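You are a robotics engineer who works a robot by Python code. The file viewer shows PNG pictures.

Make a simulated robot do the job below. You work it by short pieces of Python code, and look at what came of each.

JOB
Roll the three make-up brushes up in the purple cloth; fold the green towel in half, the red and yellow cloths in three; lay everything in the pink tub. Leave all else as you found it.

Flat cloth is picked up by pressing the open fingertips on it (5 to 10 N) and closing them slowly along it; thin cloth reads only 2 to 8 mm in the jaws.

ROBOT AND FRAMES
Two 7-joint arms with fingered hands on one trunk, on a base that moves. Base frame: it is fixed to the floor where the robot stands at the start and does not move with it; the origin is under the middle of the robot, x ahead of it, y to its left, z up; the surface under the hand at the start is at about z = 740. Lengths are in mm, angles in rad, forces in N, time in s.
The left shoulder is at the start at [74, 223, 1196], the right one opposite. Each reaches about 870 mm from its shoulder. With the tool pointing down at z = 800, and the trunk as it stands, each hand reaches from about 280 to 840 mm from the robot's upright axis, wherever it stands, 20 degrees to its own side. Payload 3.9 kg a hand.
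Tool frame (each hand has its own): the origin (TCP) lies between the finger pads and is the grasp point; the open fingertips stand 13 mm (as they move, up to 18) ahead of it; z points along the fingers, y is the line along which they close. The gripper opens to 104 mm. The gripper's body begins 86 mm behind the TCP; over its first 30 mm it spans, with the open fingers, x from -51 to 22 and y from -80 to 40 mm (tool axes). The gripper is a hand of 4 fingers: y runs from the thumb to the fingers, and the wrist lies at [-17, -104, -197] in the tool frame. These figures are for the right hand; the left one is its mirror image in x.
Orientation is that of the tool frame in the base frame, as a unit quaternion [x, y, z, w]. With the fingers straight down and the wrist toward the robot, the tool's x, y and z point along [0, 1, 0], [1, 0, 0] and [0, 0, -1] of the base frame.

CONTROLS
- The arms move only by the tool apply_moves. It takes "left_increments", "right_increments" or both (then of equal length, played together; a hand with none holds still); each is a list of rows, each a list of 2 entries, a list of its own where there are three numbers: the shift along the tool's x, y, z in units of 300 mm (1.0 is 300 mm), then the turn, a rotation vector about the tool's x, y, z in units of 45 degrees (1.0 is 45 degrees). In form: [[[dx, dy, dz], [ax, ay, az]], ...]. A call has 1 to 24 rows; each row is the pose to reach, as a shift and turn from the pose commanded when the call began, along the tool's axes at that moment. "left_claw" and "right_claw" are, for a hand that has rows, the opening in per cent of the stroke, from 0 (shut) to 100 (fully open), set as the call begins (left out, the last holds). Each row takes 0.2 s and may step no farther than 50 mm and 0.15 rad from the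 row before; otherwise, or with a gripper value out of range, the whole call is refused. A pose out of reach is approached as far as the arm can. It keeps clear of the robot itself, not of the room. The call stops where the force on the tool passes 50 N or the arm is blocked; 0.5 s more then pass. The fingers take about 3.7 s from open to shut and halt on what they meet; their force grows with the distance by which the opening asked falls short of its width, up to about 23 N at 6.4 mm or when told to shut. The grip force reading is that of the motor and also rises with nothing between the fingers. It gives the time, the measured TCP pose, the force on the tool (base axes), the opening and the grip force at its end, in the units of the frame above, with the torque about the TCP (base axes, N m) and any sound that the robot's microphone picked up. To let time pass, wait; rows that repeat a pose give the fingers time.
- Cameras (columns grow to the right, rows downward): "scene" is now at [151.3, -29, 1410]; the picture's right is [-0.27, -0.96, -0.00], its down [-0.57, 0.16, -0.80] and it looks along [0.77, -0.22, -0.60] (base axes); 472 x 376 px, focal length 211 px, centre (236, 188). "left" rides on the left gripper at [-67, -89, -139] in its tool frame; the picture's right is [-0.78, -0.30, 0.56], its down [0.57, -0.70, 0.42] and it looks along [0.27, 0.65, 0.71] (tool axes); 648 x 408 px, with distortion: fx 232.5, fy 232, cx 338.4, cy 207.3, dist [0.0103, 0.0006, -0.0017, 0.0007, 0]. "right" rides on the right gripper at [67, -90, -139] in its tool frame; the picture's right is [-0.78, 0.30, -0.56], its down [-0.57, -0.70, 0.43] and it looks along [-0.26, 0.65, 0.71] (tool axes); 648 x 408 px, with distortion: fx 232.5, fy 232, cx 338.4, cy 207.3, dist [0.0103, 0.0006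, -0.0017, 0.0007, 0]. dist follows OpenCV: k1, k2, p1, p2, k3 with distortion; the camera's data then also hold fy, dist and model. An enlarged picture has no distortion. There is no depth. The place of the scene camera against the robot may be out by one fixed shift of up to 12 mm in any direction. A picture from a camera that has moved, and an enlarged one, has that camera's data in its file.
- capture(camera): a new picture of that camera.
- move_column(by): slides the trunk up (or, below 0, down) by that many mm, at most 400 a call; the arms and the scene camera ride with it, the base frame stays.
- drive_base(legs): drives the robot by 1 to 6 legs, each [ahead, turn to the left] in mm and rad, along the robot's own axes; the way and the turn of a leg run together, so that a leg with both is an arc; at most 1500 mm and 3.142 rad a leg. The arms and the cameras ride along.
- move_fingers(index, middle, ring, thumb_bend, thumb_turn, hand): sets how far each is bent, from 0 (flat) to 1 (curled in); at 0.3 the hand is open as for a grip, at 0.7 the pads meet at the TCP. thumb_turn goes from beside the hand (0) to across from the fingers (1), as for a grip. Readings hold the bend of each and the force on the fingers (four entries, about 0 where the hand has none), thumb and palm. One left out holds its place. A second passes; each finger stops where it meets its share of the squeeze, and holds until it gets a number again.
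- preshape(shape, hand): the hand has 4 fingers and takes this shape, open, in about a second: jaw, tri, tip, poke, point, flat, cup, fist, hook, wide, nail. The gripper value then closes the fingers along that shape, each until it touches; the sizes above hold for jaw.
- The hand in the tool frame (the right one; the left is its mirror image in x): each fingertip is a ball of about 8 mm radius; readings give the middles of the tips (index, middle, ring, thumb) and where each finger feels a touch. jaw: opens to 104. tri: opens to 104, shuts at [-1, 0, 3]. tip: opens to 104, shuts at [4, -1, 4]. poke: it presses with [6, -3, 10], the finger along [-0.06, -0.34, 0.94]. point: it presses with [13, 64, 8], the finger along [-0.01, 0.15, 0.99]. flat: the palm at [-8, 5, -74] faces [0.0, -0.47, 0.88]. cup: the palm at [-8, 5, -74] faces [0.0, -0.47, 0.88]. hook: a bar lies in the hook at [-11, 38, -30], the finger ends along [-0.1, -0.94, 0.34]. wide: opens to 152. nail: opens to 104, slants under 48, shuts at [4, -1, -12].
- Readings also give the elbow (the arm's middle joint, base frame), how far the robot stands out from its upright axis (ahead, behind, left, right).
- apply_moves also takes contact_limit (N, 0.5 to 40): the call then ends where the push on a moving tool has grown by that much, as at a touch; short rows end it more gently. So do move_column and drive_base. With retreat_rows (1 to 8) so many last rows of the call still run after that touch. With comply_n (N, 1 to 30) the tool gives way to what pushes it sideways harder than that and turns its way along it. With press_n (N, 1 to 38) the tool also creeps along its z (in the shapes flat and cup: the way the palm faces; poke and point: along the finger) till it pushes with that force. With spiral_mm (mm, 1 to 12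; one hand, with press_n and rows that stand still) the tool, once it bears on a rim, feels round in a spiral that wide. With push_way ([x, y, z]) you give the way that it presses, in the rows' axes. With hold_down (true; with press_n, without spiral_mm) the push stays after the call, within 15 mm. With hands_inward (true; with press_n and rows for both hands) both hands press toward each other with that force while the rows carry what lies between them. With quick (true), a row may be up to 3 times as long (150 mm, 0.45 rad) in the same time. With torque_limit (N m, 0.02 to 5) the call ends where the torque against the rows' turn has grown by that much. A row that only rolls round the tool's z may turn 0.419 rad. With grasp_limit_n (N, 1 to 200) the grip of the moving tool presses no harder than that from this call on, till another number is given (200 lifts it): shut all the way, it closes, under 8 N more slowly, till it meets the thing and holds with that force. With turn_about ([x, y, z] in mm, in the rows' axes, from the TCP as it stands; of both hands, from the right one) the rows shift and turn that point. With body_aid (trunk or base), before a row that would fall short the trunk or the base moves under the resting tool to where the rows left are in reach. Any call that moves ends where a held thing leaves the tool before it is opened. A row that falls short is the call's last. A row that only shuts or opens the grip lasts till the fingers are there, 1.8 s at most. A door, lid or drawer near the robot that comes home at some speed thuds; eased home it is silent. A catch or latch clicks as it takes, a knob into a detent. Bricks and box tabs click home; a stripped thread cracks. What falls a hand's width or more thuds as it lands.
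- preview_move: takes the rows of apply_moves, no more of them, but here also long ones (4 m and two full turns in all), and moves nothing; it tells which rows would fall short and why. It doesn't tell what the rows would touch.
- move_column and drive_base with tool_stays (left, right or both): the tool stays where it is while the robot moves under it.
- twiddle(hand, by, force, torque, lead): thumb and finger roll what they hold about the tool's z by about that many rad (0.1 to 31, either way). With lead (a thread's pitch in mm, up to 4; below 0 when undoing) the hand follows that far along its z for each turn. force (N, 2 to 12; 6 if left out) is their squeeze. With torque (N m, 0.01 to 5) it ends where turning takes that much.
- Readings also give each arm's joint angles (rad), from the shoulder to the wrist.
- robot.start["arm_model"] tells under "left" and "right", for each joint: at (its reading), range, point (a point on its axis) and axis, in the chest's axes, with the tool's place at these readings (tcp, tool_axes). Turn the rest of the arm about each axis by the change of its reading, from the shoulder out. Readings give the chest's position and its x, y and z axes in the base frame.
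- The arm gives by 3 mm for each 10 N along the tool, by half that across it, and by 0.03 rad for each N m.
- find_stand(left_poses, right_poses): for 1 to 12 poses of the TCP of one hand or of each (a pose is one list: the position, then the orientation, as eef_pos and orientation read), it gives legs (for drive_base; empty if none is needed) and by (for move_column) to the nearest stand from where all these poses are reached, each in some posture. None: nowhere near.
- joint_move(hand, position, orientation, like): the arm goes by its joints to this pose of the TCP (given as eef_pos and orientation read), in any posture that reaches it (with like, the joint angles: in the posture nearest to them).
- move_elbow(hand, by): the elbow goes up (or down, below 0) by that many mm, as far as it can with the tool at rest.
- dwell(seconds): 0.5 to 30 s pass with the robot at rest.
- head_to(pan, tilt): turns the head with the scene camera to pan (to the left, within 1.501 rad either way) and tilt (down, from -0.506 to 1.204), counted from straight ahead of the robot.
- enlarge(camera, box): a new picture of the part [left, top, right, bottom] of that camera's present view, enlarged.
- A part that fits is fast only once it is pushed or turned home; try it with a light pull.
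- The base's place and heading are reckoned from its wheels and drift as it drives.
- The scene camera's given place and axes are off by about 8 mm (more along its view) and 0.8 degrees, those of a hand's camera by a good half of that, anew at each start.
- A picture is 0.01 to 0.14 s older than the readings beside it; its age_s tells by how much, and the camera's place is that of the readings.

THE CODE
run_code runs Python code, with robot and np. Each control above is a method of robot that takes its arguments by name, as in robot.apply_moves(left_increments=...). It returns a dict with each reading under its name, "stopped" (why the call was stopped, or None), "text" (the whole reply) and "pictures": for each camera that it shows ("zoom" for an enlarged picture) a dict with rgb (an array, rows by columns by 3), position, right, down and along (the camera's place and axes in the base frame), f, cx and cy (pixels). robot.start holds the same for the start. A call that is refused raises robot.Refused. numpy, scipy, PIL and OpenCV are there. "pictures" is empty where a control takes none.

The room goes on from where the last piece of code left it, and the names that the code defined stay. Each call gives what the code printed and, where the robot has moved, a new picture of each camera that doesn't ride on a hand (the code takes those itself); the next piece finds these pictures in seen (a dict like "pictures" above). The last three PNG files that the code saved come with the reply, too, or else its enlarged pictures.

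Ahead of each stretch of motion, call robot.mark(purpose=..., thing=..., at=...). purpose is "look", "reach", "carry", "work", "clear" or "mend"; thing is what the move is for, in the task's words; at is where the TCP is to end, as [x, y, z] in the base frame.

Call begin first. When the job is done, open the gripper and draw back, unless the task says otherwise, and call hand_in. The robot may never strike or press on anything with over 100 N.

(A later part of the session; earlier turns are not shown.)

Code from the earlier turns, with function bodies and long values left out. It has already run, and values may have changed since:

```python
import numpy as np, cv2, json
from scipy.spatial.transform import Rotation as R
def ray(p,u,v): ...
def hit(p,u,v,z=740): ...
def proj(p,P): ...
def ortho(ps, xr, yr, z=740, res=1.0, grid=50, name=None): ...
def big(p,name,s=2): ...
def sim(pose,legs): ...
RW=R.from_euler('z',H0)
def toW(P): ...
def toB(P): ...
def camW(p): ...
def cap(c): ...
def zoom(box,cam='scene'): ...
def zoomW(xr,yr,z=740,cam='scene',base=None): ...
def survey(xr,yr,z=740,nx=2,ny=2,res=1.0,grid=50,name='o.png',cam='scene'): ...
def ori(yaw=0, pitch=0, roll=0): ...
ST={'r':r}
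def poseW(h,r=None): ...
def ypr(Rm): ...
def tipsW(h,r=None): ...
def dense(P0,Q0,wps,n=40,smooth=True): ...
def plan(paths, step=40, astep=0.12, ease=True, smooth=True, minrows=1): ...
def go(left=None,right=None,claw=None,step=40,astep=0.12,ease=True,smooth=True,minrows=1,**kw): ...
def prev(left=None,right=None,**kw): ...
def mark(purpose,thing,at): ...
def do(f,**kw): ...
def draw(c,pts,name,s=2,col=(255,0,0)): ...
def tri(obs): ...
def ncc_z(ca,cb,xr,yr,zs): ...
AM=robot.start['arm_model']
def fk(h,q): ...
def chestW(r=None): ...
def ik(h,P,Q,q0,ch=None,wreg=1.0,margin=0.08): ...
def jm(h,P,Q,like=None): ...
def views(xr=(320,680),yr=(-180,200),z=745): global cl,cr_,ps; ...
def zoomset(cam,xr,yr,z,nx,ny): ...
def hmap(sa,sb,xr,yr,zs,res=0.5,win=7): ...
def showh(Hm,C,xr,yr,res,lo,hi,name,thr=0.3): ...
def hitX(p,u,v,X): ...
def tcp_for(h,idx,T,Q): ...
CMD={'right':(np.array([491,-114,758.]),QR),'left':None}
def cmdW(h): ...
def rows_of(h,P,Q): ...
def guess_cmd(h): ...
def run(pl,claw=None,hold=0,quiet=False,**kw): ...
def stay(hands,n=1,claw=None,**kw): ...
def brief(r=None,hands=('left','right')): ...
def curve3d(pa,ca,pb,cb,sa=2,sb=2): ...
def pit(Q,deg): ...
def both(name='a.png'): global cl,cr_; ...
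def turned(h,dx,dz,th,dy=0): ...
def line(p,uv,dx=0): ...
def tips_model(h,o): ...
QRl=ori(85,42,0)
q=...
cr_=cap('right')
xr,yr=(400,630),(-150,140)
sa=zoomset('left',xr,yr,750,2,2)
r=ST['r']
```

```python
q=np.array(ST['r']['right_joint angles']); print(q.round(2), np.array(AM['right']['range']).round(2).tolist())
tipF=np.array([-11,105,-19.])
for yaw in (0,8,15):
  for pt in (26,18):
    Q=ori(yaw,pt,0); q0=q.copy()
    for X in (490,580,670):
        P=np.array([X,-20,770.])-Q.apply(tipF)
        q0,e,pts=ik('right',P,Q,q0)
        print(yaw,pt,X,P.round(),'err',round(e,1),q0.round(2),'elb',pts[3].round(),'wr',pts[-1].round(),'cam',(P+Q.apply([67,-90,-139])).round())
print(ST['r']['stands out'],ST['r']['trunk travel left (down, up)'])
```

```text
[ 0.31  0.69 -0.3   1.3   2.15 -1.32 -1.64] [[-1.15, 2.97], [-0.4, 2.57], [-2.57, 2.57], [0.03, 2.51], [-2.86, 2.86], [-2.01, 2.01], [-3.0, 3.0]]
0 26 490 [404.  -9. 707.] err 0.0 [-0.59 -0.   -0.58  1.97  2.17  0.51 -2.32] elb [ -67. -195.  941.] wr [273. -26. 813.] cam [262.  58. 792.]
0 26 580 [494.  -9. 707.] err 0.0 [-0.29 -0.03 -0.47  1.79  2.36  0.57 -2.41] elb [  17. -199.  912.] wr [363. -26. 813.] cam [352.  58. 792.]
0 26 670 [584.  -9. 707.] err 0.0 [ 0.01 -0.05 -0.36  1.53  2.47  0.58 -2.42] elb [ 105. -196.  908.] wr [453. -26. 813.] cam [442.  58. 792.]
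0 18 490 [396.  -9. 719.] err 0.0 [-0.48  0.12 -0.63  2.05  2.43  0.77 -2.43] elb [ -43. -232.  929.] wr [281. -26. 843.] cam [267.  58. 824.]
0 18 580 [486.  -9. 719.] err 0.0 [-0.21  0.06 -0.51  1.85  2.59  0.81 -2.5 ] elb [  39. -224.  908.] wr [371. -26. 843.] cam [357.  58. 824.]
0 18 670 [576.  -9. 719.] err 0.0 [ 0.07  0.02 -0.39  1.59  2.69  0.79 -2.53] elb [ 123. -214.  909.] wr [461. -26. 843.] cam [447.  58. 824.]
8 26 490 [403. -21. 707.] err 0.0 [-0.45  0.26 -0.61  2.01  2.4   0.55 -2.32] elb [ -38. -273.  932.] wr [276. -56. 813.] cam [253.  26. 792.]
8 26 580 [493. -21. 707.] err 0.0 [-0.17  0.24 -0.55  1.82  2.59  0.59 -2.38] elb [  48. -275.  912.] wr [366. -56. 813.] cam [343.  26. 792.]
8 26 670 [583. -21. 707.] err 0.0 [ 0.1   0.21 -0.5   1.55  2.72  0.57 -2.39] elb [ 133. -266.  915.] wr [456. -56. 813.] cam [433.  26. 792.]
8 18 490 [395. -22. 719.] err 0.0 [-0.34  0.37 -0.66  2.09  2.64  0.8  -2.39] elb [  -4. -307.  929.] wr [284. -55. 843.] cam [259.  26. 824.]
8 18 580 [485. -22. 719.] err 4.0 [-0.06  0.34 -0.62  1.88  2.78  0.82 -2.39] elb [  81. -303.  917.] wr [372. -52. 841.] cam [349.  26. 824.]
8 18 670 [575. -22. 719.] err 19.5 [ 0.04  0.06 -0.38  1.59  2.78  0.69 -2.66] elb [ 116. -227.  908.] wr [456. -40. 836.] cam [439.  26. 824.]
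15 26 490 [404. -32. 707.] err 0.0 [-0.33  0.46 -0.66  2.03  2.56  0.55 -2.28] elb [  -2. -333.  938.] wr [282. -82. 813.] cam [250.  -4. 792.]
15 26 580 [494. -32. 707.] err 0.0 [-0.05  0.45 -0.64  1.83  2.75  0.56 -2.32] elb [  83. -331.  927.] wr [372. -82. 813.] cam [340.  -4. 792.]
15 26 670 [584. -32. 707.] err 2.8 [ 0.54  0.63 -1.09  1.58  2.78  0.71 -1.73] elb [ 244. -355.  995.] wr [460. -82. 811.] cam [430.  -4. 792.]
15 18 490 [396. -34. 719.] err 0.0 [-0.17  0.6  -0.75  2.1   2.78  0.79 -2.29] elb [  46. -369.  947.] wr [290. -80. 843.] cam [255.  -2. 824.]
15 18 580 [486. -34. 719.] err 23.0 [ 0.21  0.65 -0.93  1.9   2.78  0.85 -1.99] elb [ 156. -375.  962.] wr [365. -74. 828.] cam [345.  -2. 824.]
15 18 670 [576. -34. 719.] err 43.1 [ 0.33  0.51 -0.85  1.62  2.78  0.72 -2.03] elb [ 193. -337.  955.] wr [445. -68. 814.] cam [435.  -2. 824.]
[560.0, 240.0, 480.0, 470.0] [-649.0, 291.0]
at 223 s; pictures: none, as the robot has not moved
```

```python
def simpath(h,wps,q0=None,show=4):
    pl=plan({h:wps}); P,Q=pl[h]
    q=np.array(ST['r'][h+'_joint angles']) if q0 is None else q0
    for i in range(len(P)):
        qn,e,pts=ik(h,P[i],Q[i],q)
        if i%show==0 or i==len(P)-1 or e>1: print(i,P[i].round(),ypr(Q[i]).round() if hasattr(ypr(Q[i]),'round') else ypr(Q[i]),qn.round(2),'e',round(e,1),'dq',np.abs(qn-q).max().round(2),'elb',pts[3].round())
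        q=qn
    return q
wps=[((480,-110,825),ori(40,14,0)),((420,-30,815),ori(6,22,0))]
simpath('right',wps,show=2)
prev(right=wps)
```

```text
0 [ 523. -163.  799.] [82. 40.  1.] [ 0.27  0.72 -0.31  1.4   2.14 -1.24 -1.57] e 0.0 dq 0.09 elb [ 179. -400.  990.]
2 [ 516. -154.  811.] [71. 33.  2.] [ 0.13  0.84 -0.34  1.73  1.99 -0.9  -1.28] e 0.0 dq 0.17 elb [ 139. -429. 1002.]
4 [ 504. -140.  819.] [59. 26.  3.] [ 0.05  0.96 -0.45  2.01  1.57 -0.6  -0.77] e 0.0 dq 0.3 elb [ 117. -450. 1021.]
6 [ 490. -123.  824.] [48. 19.  2.] [-0.07  0.77 -0.45  2.16  0.84 -0.72 -0.21] e 0.0 dq 0.34 elb [  82. -413.  978.]
8 [ 474. -103.  825.] [36. 15. -0.] [-0.17  0.54 -0.51  2.23  0.33 -0.87  0.06] e 0.0 dq 0.24 elb [  50. -357.  940.]
10 [453. -74. 823.] [22. 18. -1.] [-0.35  0.27 -0.61  2.22 -0.17 -0.84  0.23] e 0.0 dq 0.25 elb [  -7. -279.  923.]
12 [427. -39. 817.] [ 9. 21. -0.] [-0.57 -0.01 -0.73  2.1  -0.72 -0.69  0.47] e 0.0 dq 0.29 elb [ -63. -190.  940.]
13 [420. -30. 815.] [ 6. 22.  0.] [-0.64 -0.07 -0.75  2.06 -0.88 -0.64  0.57] e 0.0 dq 0.16 elb [ -75. -169.  950.]
every row is in reach
right fingertips at the last pose, as now bent (base frame): [[1137.0, -196.0, 819.0], [1117.0, -195.0, 819.0], [1097.0, -194.0, 823.0], [1129.0, -152.0, 802.0]]
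at 223 s; pictures: scene
```

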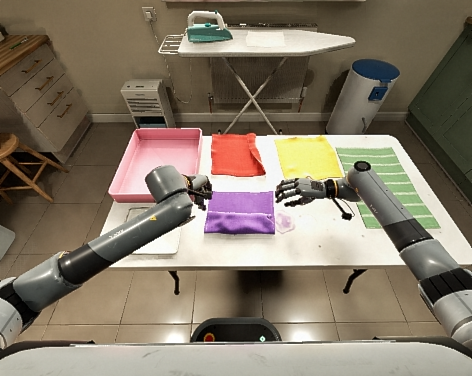

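```python
mark('reach','purple cloth',(420,-25,812))
r=go(right=[((480,-110,825),ori(40,14,0)),((420,-25,812),ori(6,22,0))])
if not r['stopped']:
    r=do('preshape',shape='flat',hand='right'); brief()
    print(np.array(r['right_fingertips']).round(1), r['right_bend'], np.round(r['right_joint angles'],2))
    print(np.round(tipsW('right')))
    both()
```

```text
t 226.5 stopped: None | chest z 1195.8
  right [419.7 -24.7 810.9] [ 6.  21.6 -0.3] F [0.3 0.1 0.3] open 30.4 gf 0.1 ff [0.0, 0.0, 0.0, 0.1, 0.1, 0.0] elb [ -39. -238.  927.]
t 227.4 stopped: None | chest z 1195.9
  left [499.9 100.4 831.1] [-7.7 -4.7 -7.7] F [0.1 0.4 0.1] open 28.5 gf 0.1 ff [0.0, 0.1, 0.1, 0.0, 0.0, 0.1] elb [178. 406. 992.]
  right [420.2 -25.  811.1] [ 6.  21.6 -0.4] F [0.2 0.  0.3] open 96.0 gf 0.0 ff [0.0, 0.0, 0.0, 0.0, 0.1, 0.0] elb [ -39. -238.  927.]
[[ 15.7  91.2 -19. ]
 [-10.7 102.  -16.2]
 [-37.8  91.9 -17.7]
 [ 47.9  51.8 -44. ]] [0.05, 0.03, 0.04, 0.34, 0.07] [-0.45  0.15 -0.82  2.05 -0.88 -0.81  0.83]
[[496.  -1. 862.]
 [510. -26. 864.]
 [503. -54. 862.]
 [447.  26. 871.]]
at 227 s; pictures: scene, a.png
```

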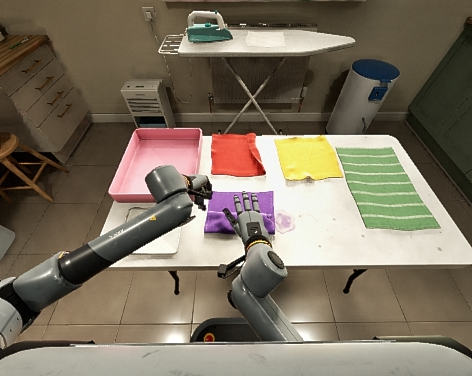

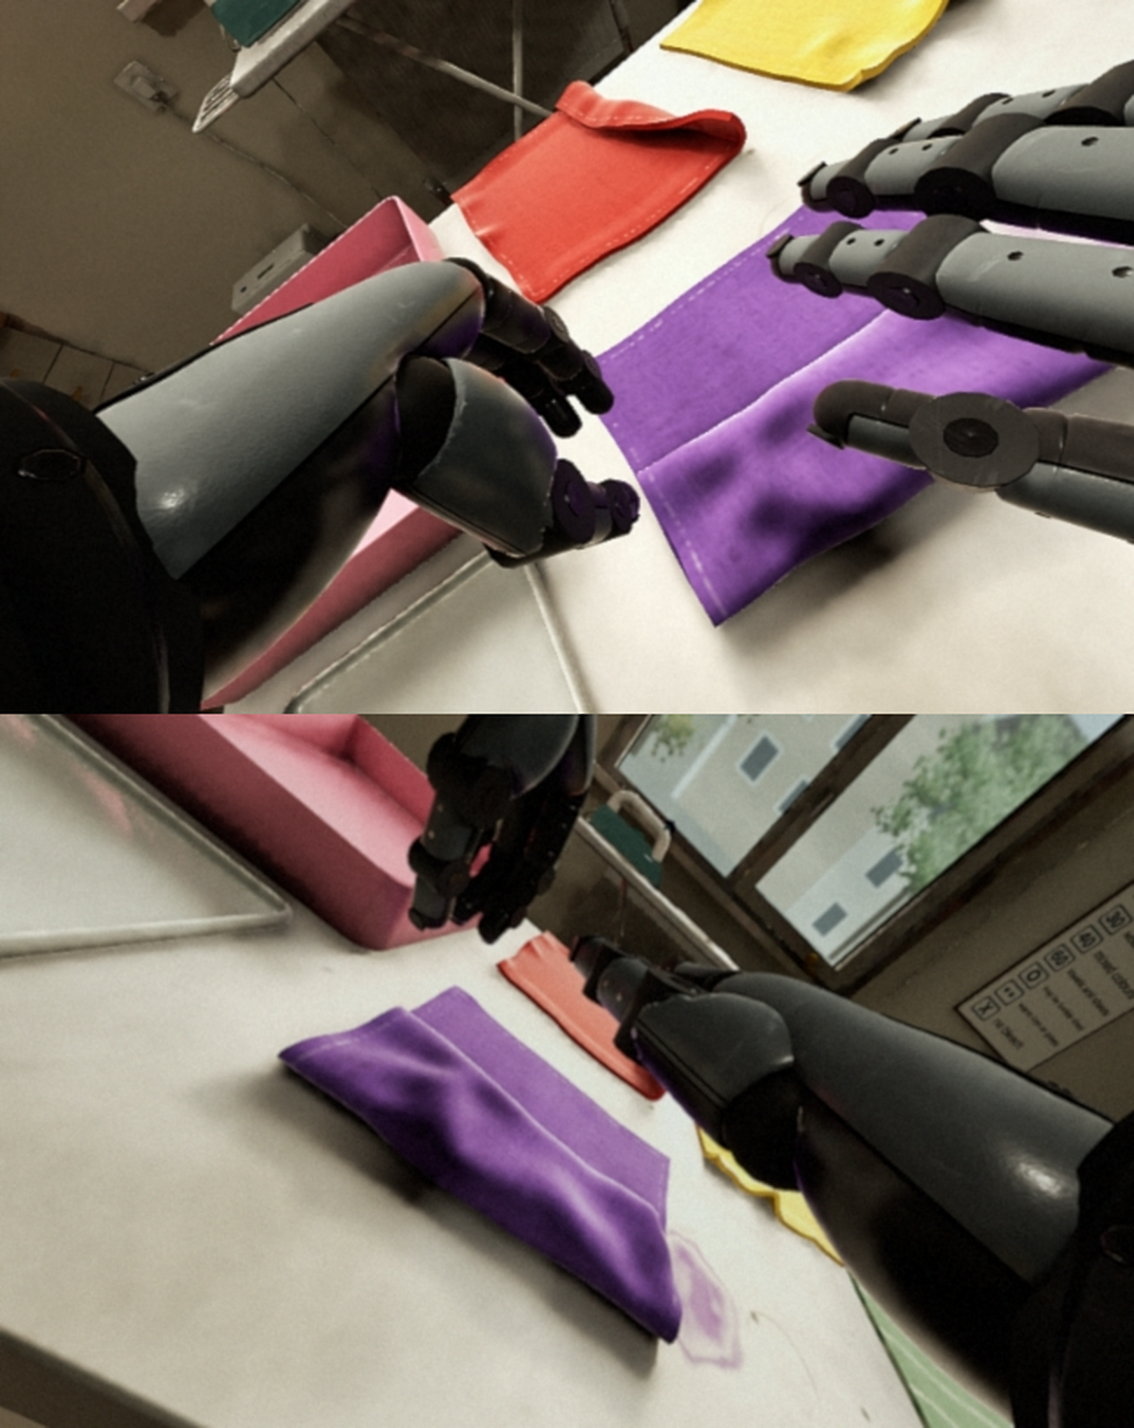

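```python
Q=ori(0,27,0)
P=tcp_for('right',1,(490,-20,790),Q); print(P.round())
mark('reach','purple cloth',P-[0,0,20])
r=go(right=[(P,Q)],step=30)
if not r['stopped']:
    r=go(right=[(P-[0,0,30],Q)],step=4,ease=False,contact_limit=3)
    print(np.round(tipsW('right')))
    both()
```

```text
[406.  -9. 729.]
t 228.7 stopped: None | chest z 1196.4
  right [407.2  -8.6 729.5] [-0.2 27.5  0.3] F [-0.1  0.2  0.5] open 96.0 gf 0.1 ff [0.0, 0.1, 0.0, 0.0, 0.0, 0.0] elb [ -22. -255.  923.]
t 230.7 stopped: None | chest z 1196.4
  right [406.9  -9.5 699.3] [-0.2 26.9  0.1] F [-0.1 -0.   0.4] open 96.0 gf 0.1 ff [0.0, 0.0, 0.1, 0.1, 0.0, 0.0] elb [ -12. -256.  920.]
[[481.   7. 764.]
 [492. -20. 763.]
 [483. -49. 765.]
 [436.  32. 766.]]
at 231 s; pictures: scene, a.png
```

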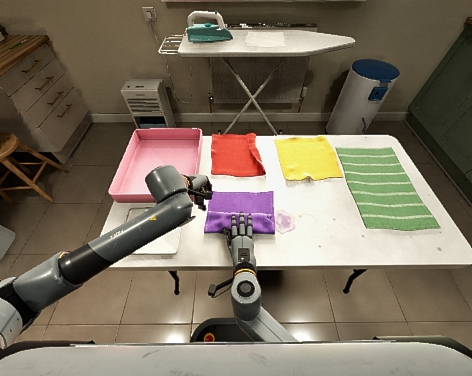

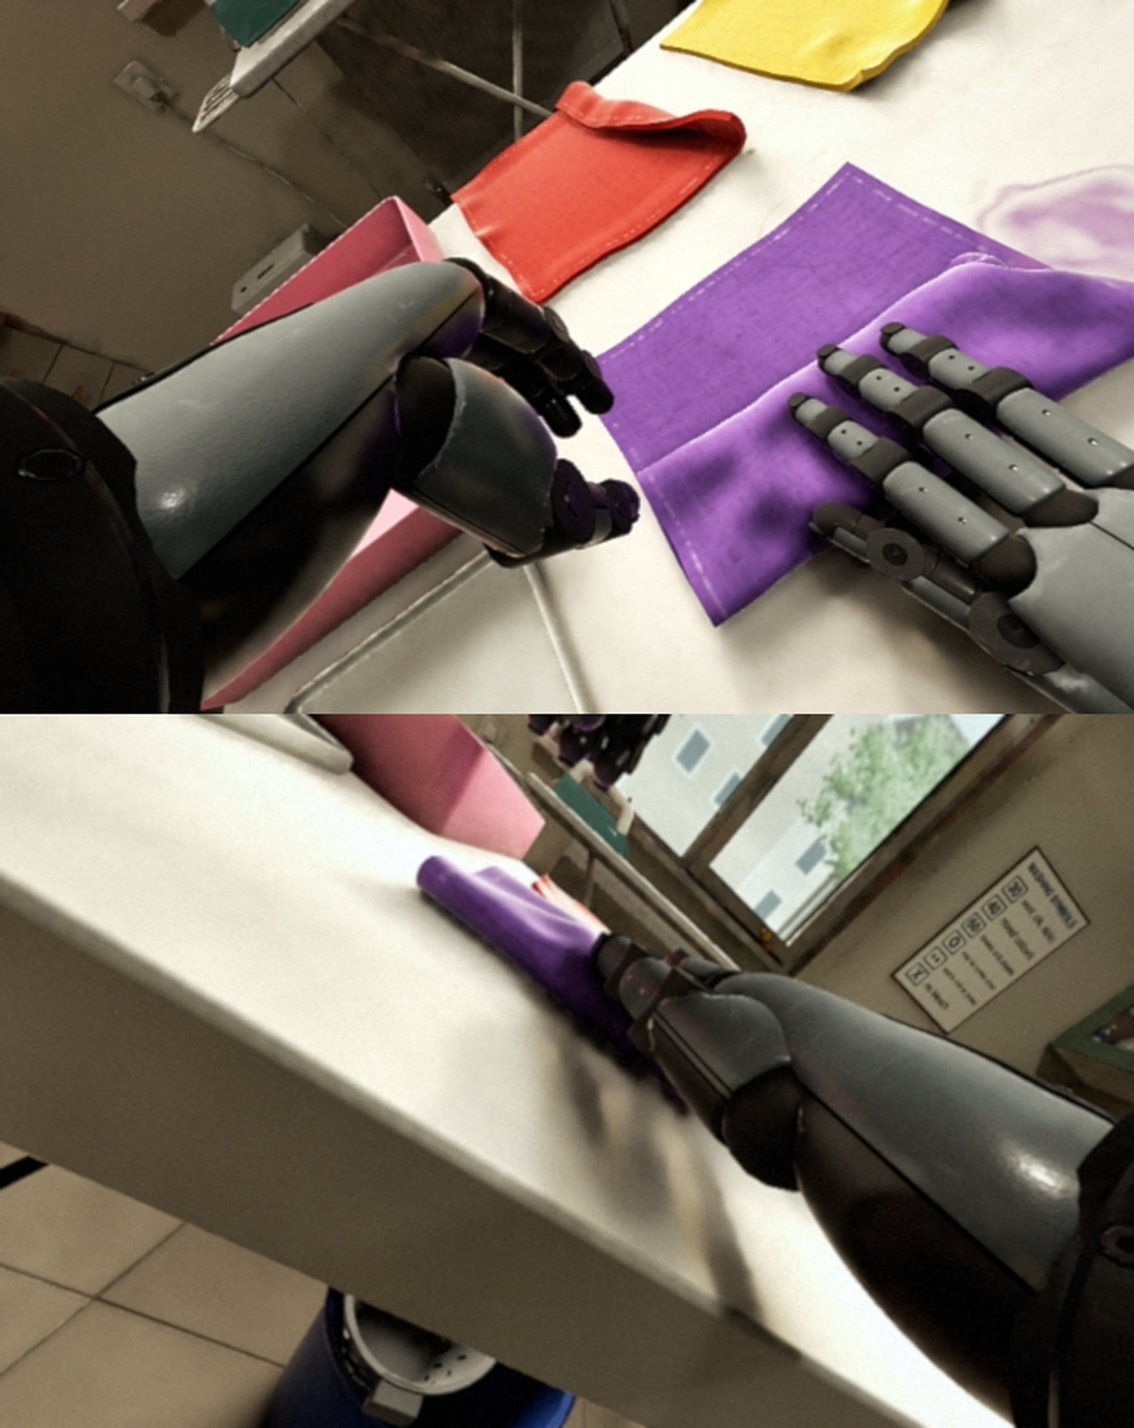

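```python
z1=zoom((220,60,480,300),'right'); z2=zoom((400,130,648,400),'left')
big(z1,'b.png',2); big(z2,'c.png',2)
pr=cap('right'); print(toW(pr['position']).round())
```

```text
[ 295. -915.  783.]
at 231 s; pictures: b.png, c.png
```

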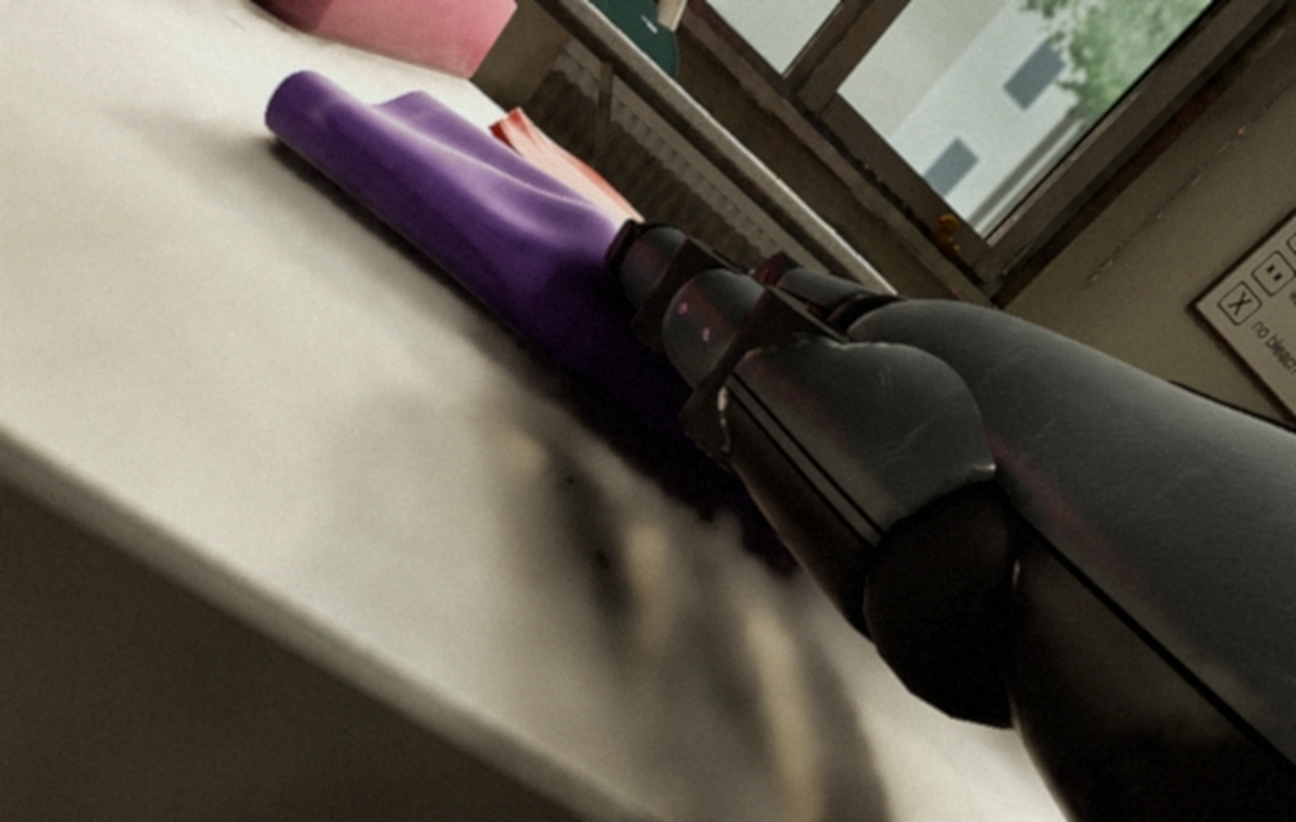

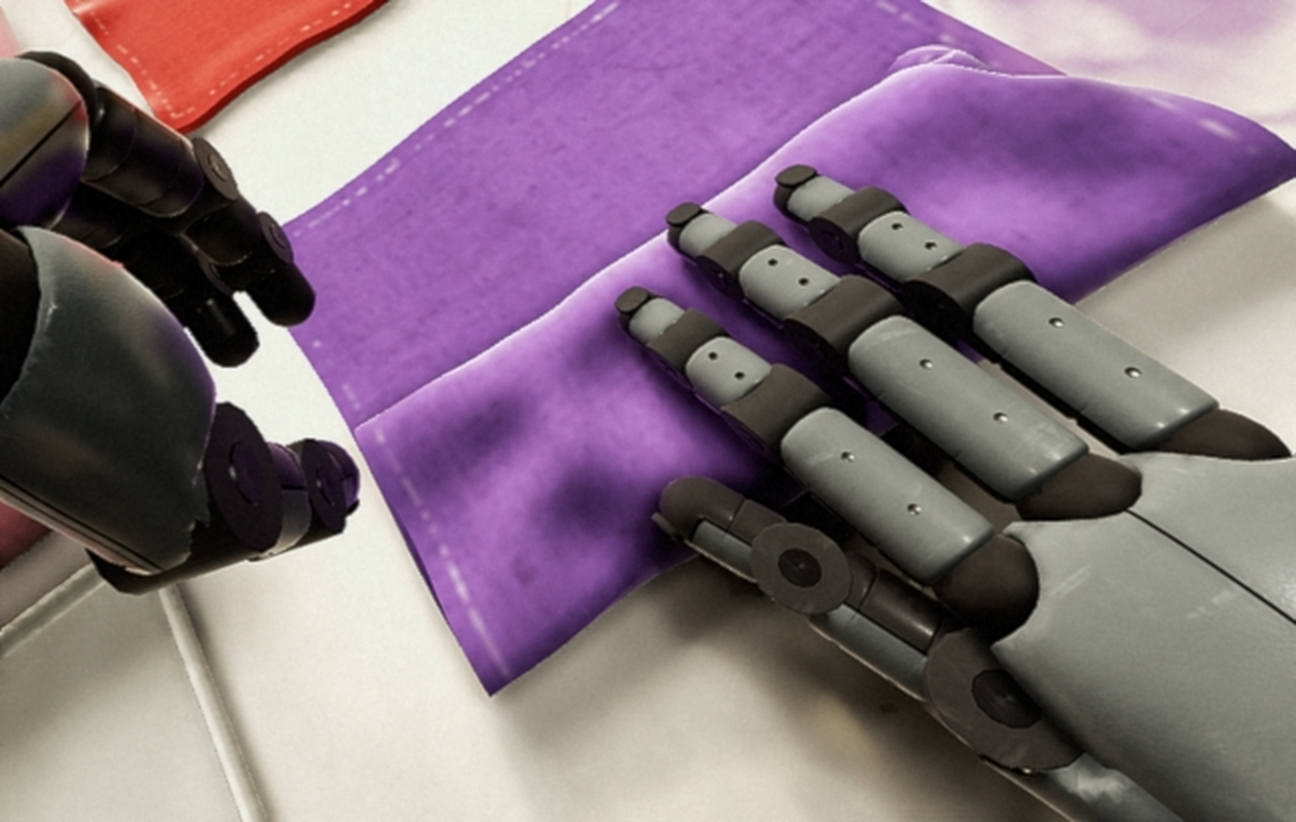

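```python
r=do('move_fingers',index=0,middle=0,ring=0,thumb_bend=0,thumb_turn=0,hand='right'); brief(r,('right',))
print(np.array(r['right_fingertips']).round(1), r['right_bend']); print(np.round(tipsW('right')))
both()
```

```text
t 232.0 stopped: None | chest z 1196.4
  right [406.7  -9.5 699.3] [-0.2 26.9  0.1] F [-0.1 -0.1  0.5] open 75.5 gf 0.0 ff [0.0, 0.0, 0.1, 0.1, 0.1, 0.0] elb [ -12. -256.  920.]
[[ 17.   95.2 -24.6]
 [-10.3 104.8 -18.9]
 [-39.2  97.3 -24.1]
 [ 77.5  34.2 -53.7]] [0.0, 0.0, 0.0, 0.78, 0.0]
[[481.   7. 764.]
 [492. -20. 763.]
 [482. -49. 765.]
 [413.  68. 763.]]
at 232 s; pictures: scene, a.png
```

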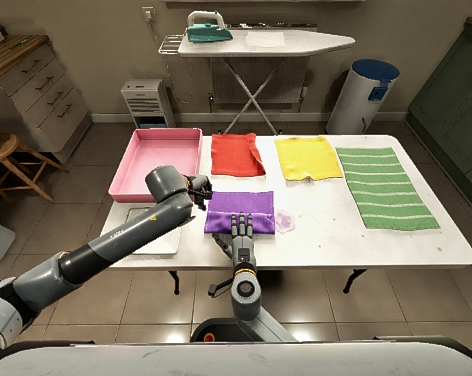

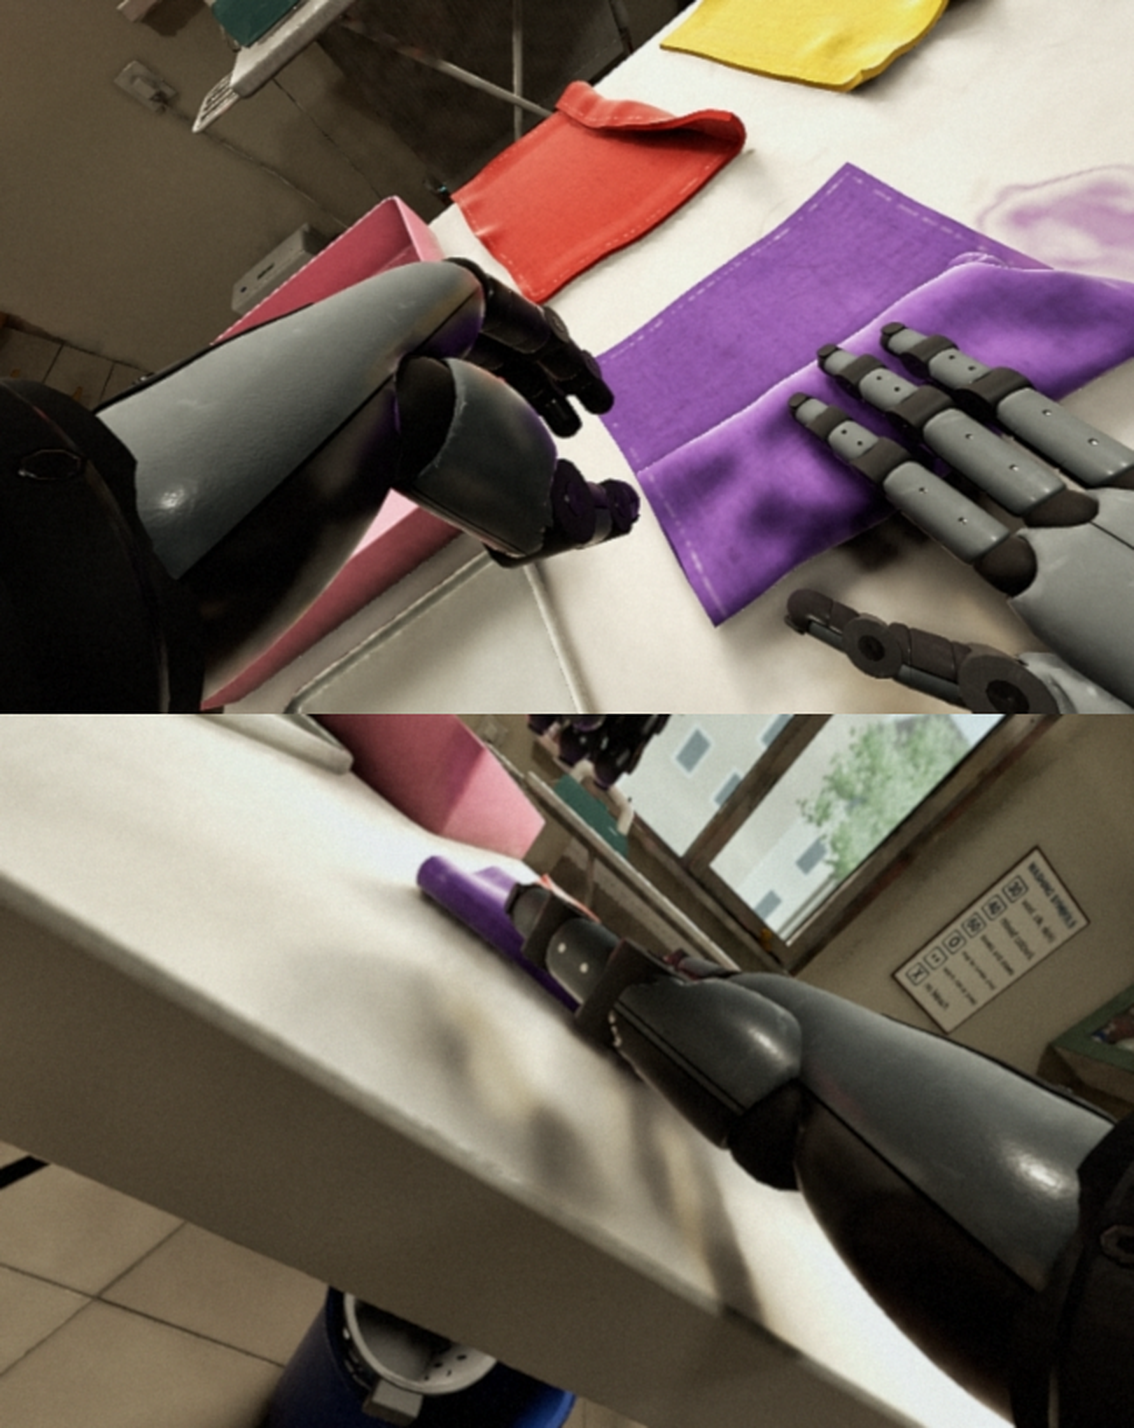

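```python
Q=ori(-1,29,4)
P=tcp_for('right',1,(490,-20,756),Q); print(P.round(), (P+Q.apply(np.array(ST['r']['right_fingertips']))).round(), (P+Q.apply([67,-90,-139])).round())
r=go(right=[(P,Q)],step=3,astep=0.02,ease=False,contact_limit=3)
print(np.round(tipsW('right')))
both()
```

```text
[408.  -4. 690.] [[479.   7. 758.]
 [490. -20. 756.]
 [480. -49. 755.]
 [413.  69. 758.]] [263.  60. 772.]
t 233.4 stopped: stopped in row 4 (right hand): the force on the tool changed by as much as was asked; the commanded pose now lies on the row's line, as far along as the tool got | chest z 1196.4
  right [407.1  -6.3 694.5] [-0.5 28.9  2.5] F [0.1 0.2 1.7] open 132.7 gf 0.1 ff [0.0, 0.1, 0.0, 0.0, 0.0, 0.1] elb [  -6. -262.  919.]
[[479.   7. 764.]
 [490. -22. 763.]
 [481. -49. 762.]
 [362.  98. 756.]]
at 233 s; pictures: scene, a.png
```

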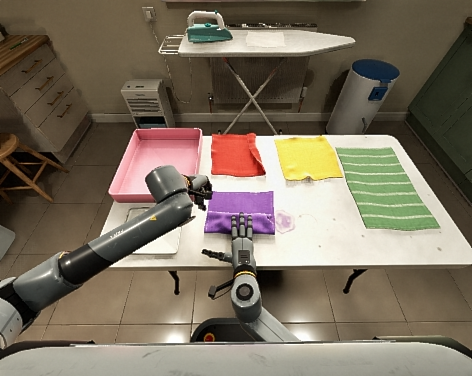

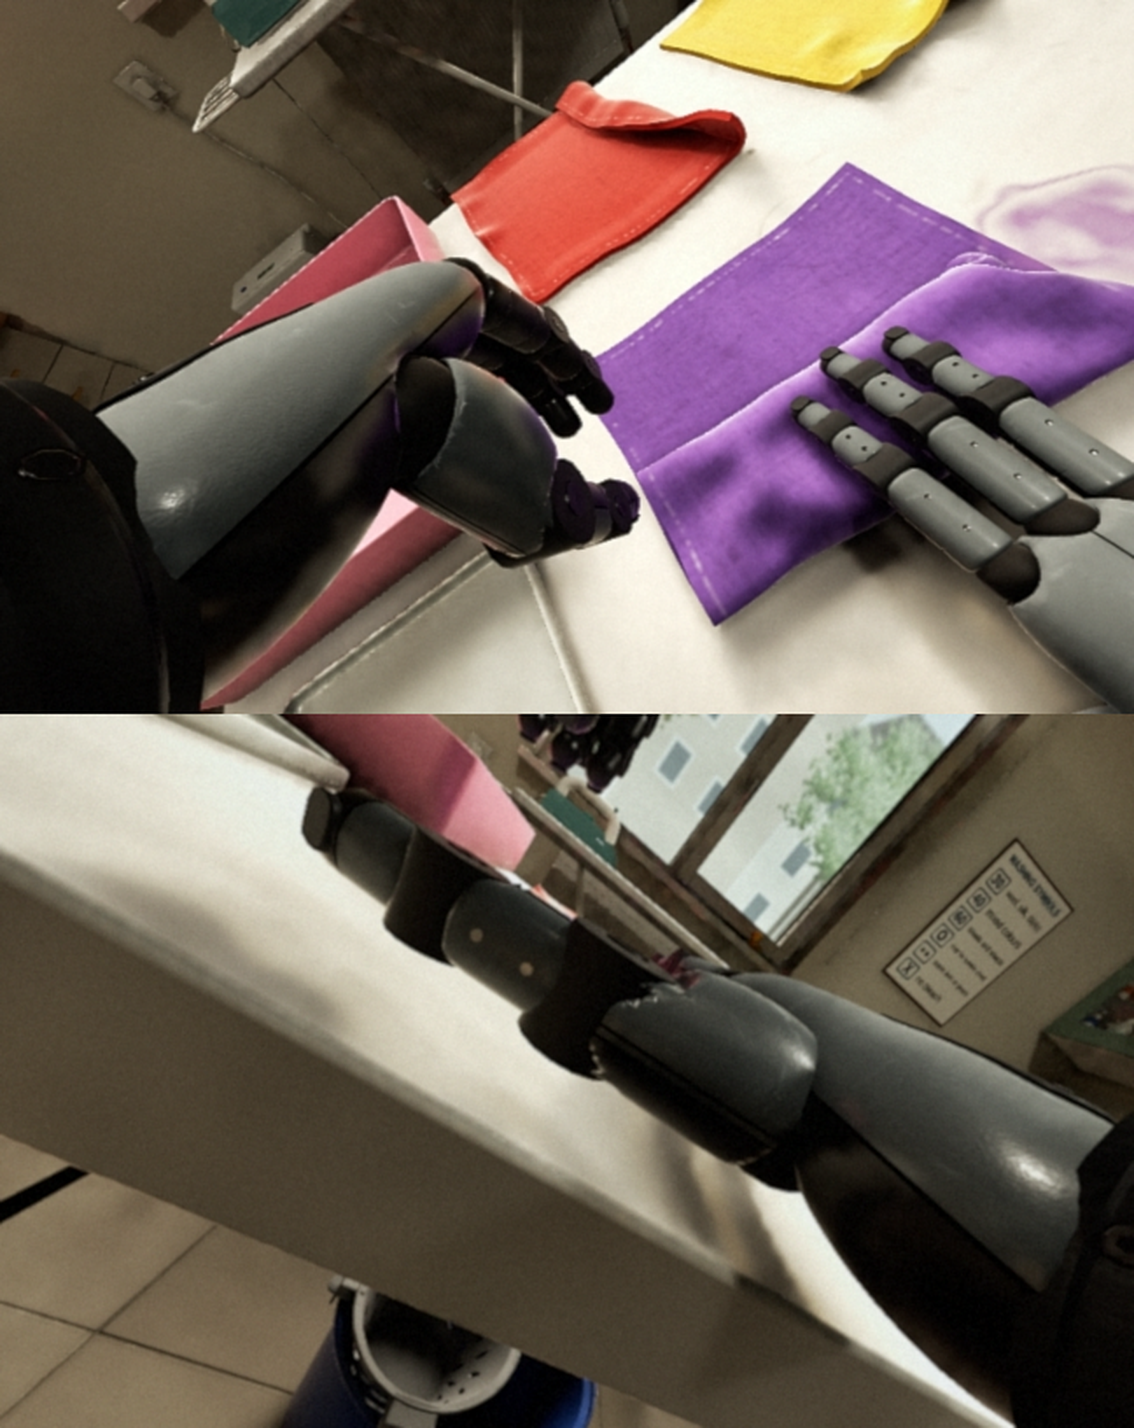

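```python
print(RW.inv().apply(ST['r']['right_ft_torque']).round(3), RW.apply(ST['r']['right_ft_torque']).round(3))
Q=ori(-1,27.5,4.5)
T0=np.array([490,-21,762.])
def PP(dx,Q=Q,dz=0): return tcp_for('right',1,T0+[dx,-0.03*dx,dz],Q)
P0,Q0=poseW('right')
way=Q0.inv().apply([0,0,-1.])
mark('work','purple cloth',PP(60))
pl={'right':(np.array([PP(0),PP(0),PP(2)]+[PP(x) for x in np.arange(7,61,6)]),R.concatenate([Q]*12))}
r=run(pl,press_n=5,push_way=[float(x) for x in way])
print(r['text'][:300]); print(np.round(tipsW('right')))
views()
```

```text
[-0.073 -0.059  0.03 ] [0.085 0.04  0.03 ]
t 234.4 stopped: stopped in row 3 (right hand): the held thing left the tool; the commanded pose is now the measured one | chest z 1196.4
  right [405.6  -3.1 695.8] [-1.  28.   4.5] F [-0.  -0.6  2.3] open 163.2 gf 0.1 ff [0.1, 0.0, 0.0, 0.1, 0.0, 0.1] elb [  -8. -260.  920.]
t: 234.4
left_eef_pos: [1248.4, -267.2, 831.1]
left_orientation: [0.989, -0.129, -0.061, -0.049]
left_ft_force: [0.5, 0.0, 0.1]
left_ft_torque: [0.02, 0.06, -0.02]
left_opening: 28.5
left_grasp_force: 0.1
left_shape: jaw
left_bend: [0.59, 0.58, 0.58, 0.59, 1.0]
left_finger forces: [0.1, 0.0, 0.0, 0.
[[479.   7. 764.]
 [490. -21. 764.]
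 [480. -49. 762.]
 [328. 102. 761.]]
at 236 s; pictures: scene, a.png, o.png
```

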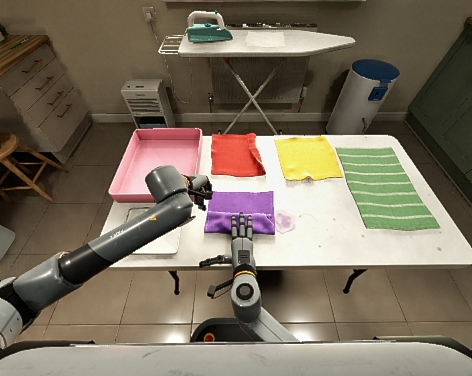

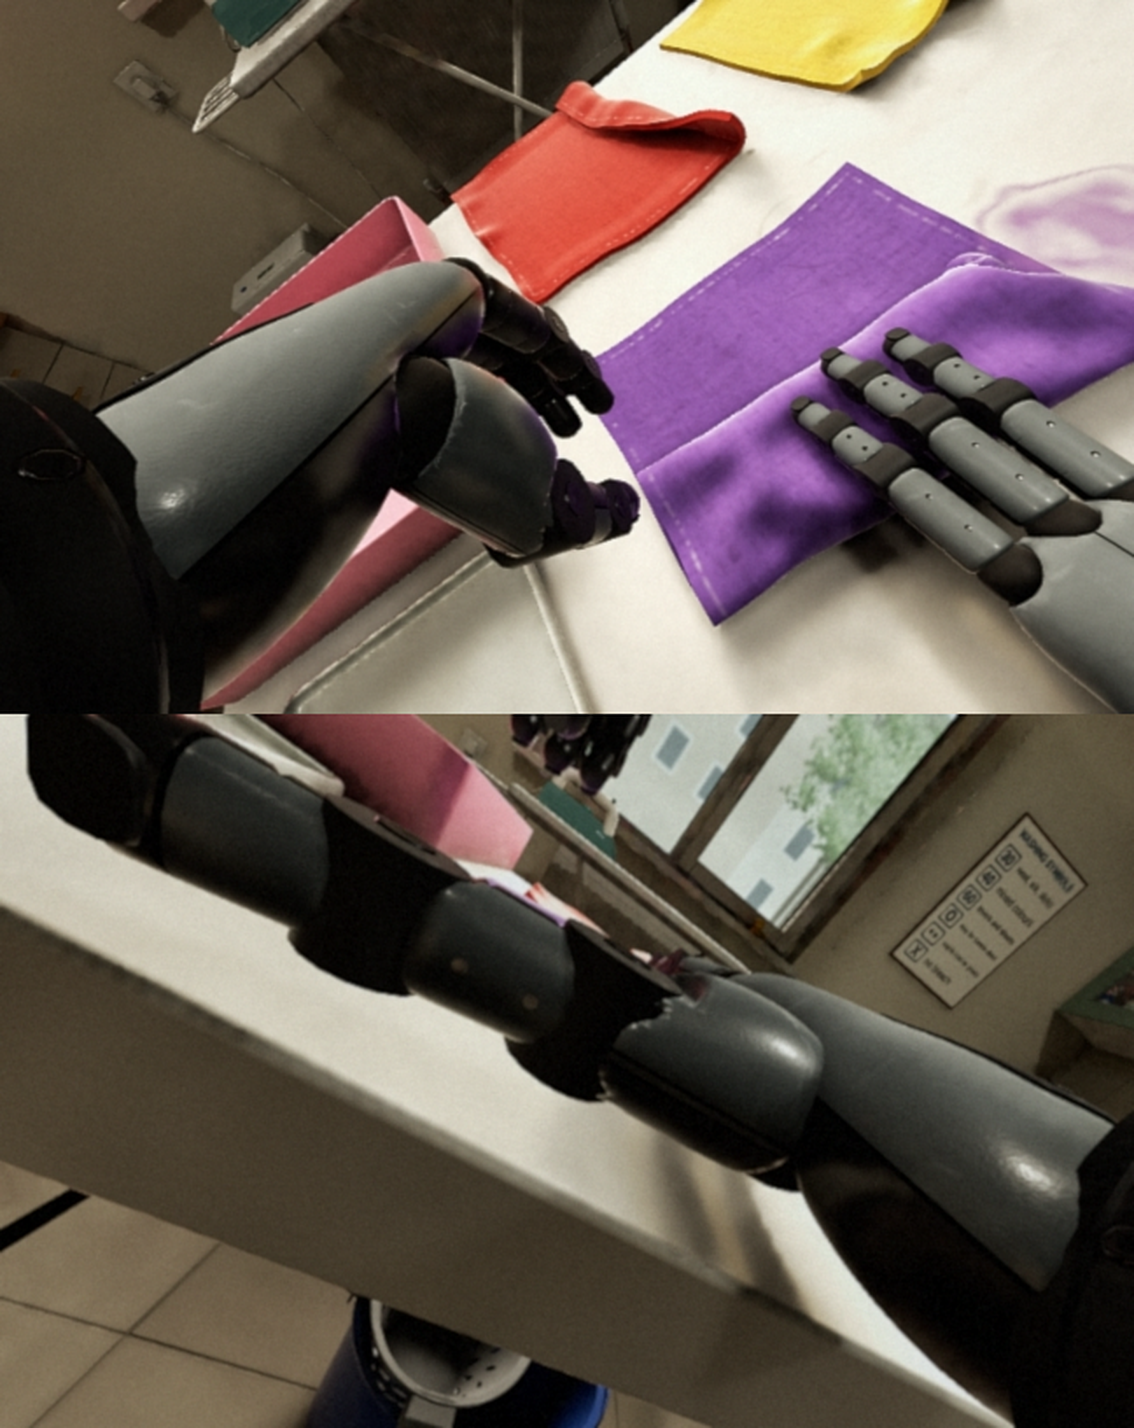

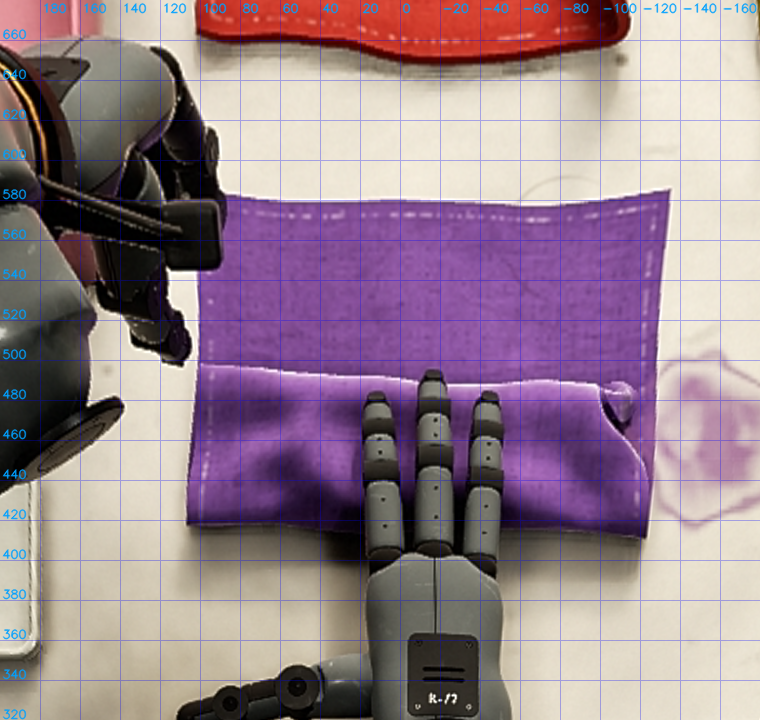

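```python
CMD['right']=None
T0=tipsW('right')[1].copy(); Q=ori(-1,28,4.5)
P0,Q0=poseW('right'); way=[float(x) for x in Q0.inv().apply([0,0,-1.])]
xs=[0,2]+list(np.arange(7,62,6))
pl={'right':(np.array([PP(x,Q) for x in xs]),R.concatenate([Q]*len(xs)))}
r=run(pl,press_n=5,push_way=way)
print(np.round(tipsW('right')))
views()
```

```text
t 240.0 stopped: None | chest z 1196.4
  right [466.5  -5.4 690.4] [-1.1 28.   4.3] F [-0.6 -0.3  3.5] open 165.3 gf 0.1 ff [0.0, 0.1, 0.0, 0.1, 0.0, 0.1] elb [  34. -245.  909.]
[[540.   5. 759.]
 [549. -23. 756.]
 [541. -51. 757.]
 [386.  99. 756.]]
at 242 s; pictures: scene, a.png, o.png
```

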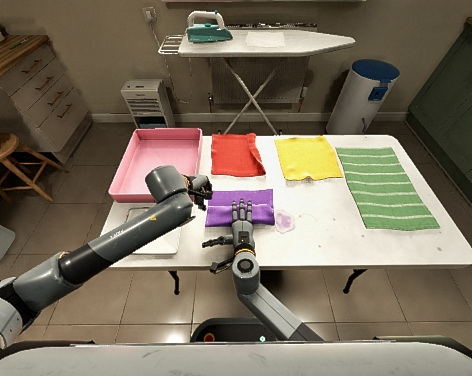

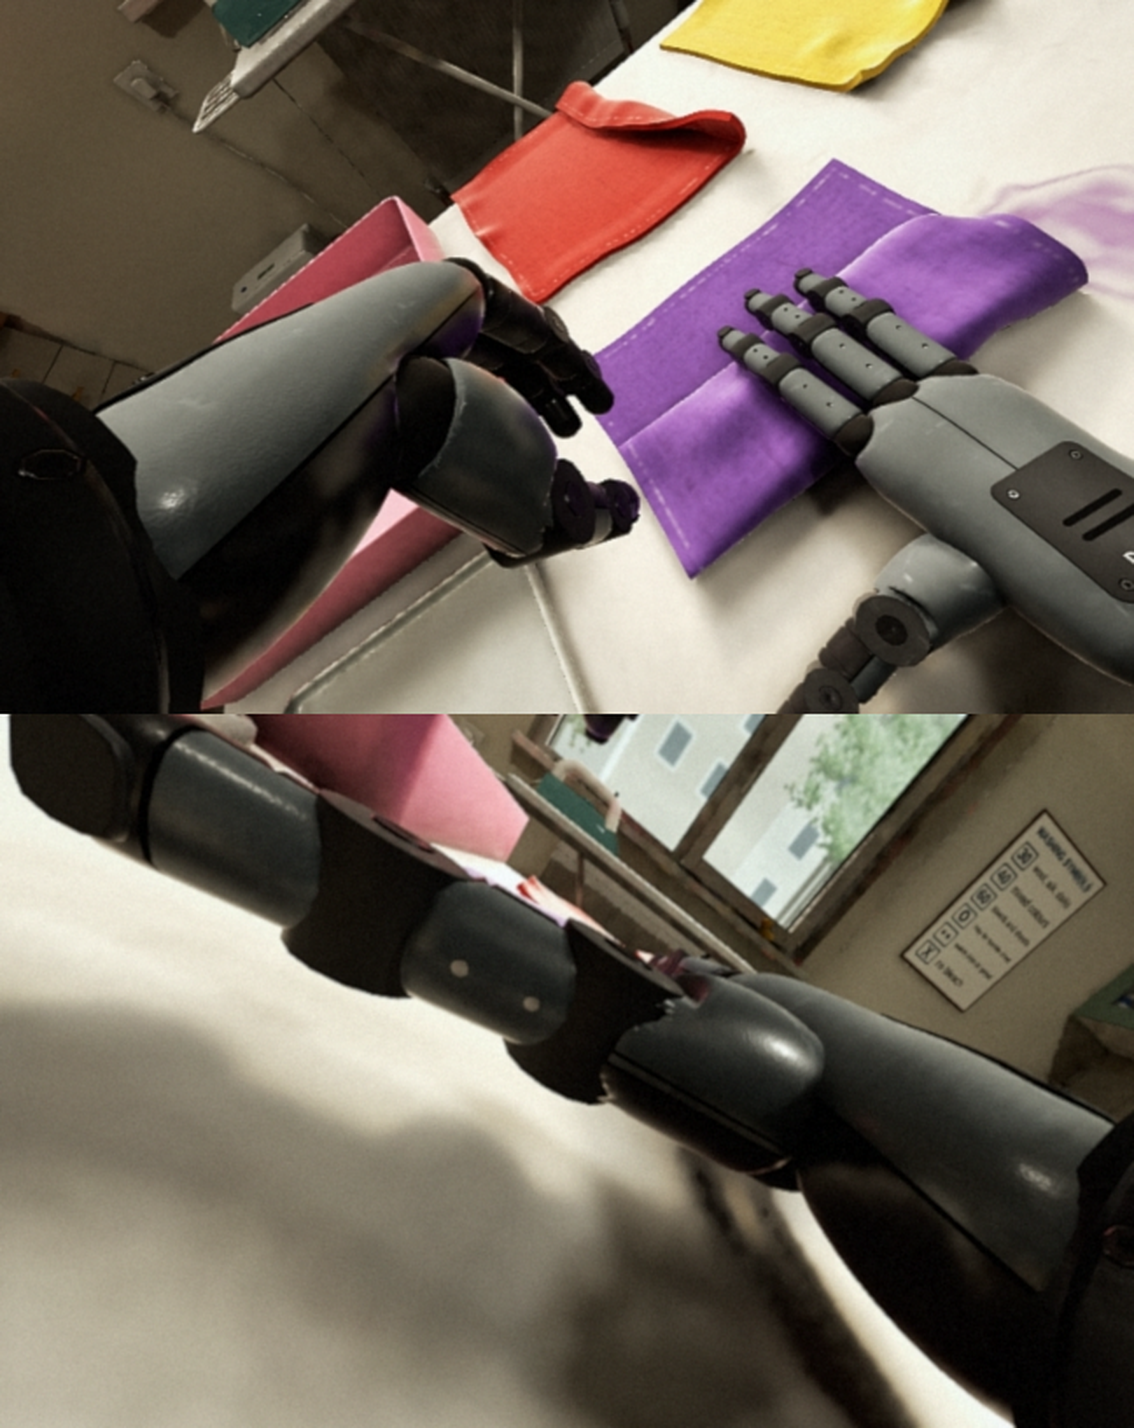

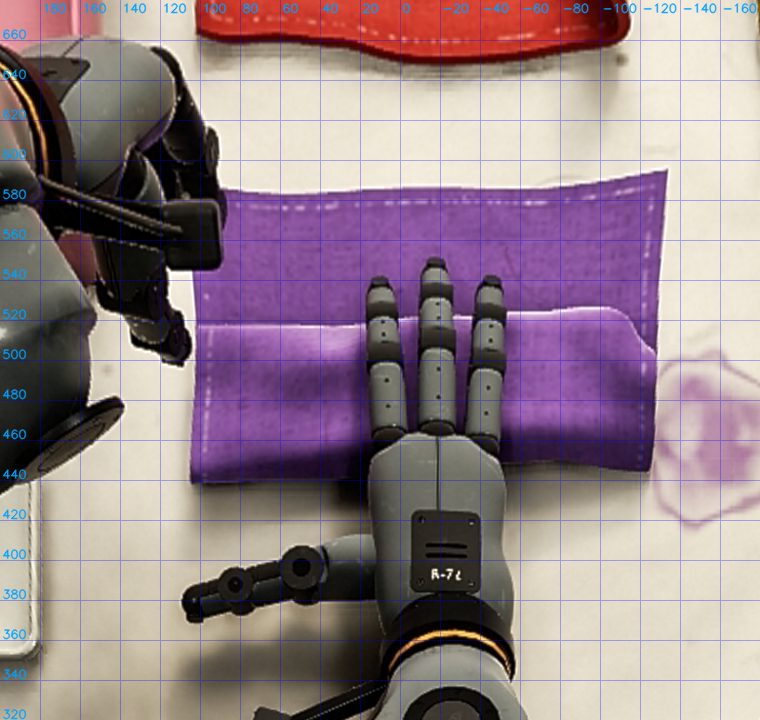

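```python
Q=ori(0,28,4.5)
def PT(x,y,z,Q=Q): return tcp_for('right',1,(x,y,z),Q)
mark('work','purple cloth',PT(595,-14,757))
r=go(right=[(PT(548,-22,775),Q),(PT(520,-16,779),Q),(PT(511,-14,768),Q)],step=14)
if not r['stopped']:
    way=[float(x) for x in Q.inv().apply([0,0,-1.])]
    xs=[0,2]+list(np.arange(7,84,7))
    pl={'right':(np.array([PT(511+x,-14,766) for x in xs]),R.concatenate([Q]*len(xs)))}
    r=run(pl,press_n=4.5,push_way=way)
print(np.round(tipsW('right')))
views(xr=(360,720))
```

```text
t 243.4 stopped: None | chest z 1196.9
  right [427.6   1.8 702.6] [ 0.2 27.7  4.6] F [0.1 0.  0.4] open 165.3 gf 0.1 ff [0.0, 0.1, 0.0, 0.0, 0.0, 0.0] elb [  14. -263.  915.]
t 246.4 stopped: None | chest z 1196.9
  right [504.2   3.1 690.7] [ 0.1 27.8  4.4] F [-0.4  0.6  2.7] open 165.3 gf 0.1 ff [0.0, 0.0, 0.0, 0.1, 0.0, 0.0] elb [  73. -242.  907.]
[[578.  15. 759.]
 [588. -13. 756.]
 [580. -41. 759.]
 [422. 106. 757.]]
at 246 s; pictures: scene, a.png, o.png
```

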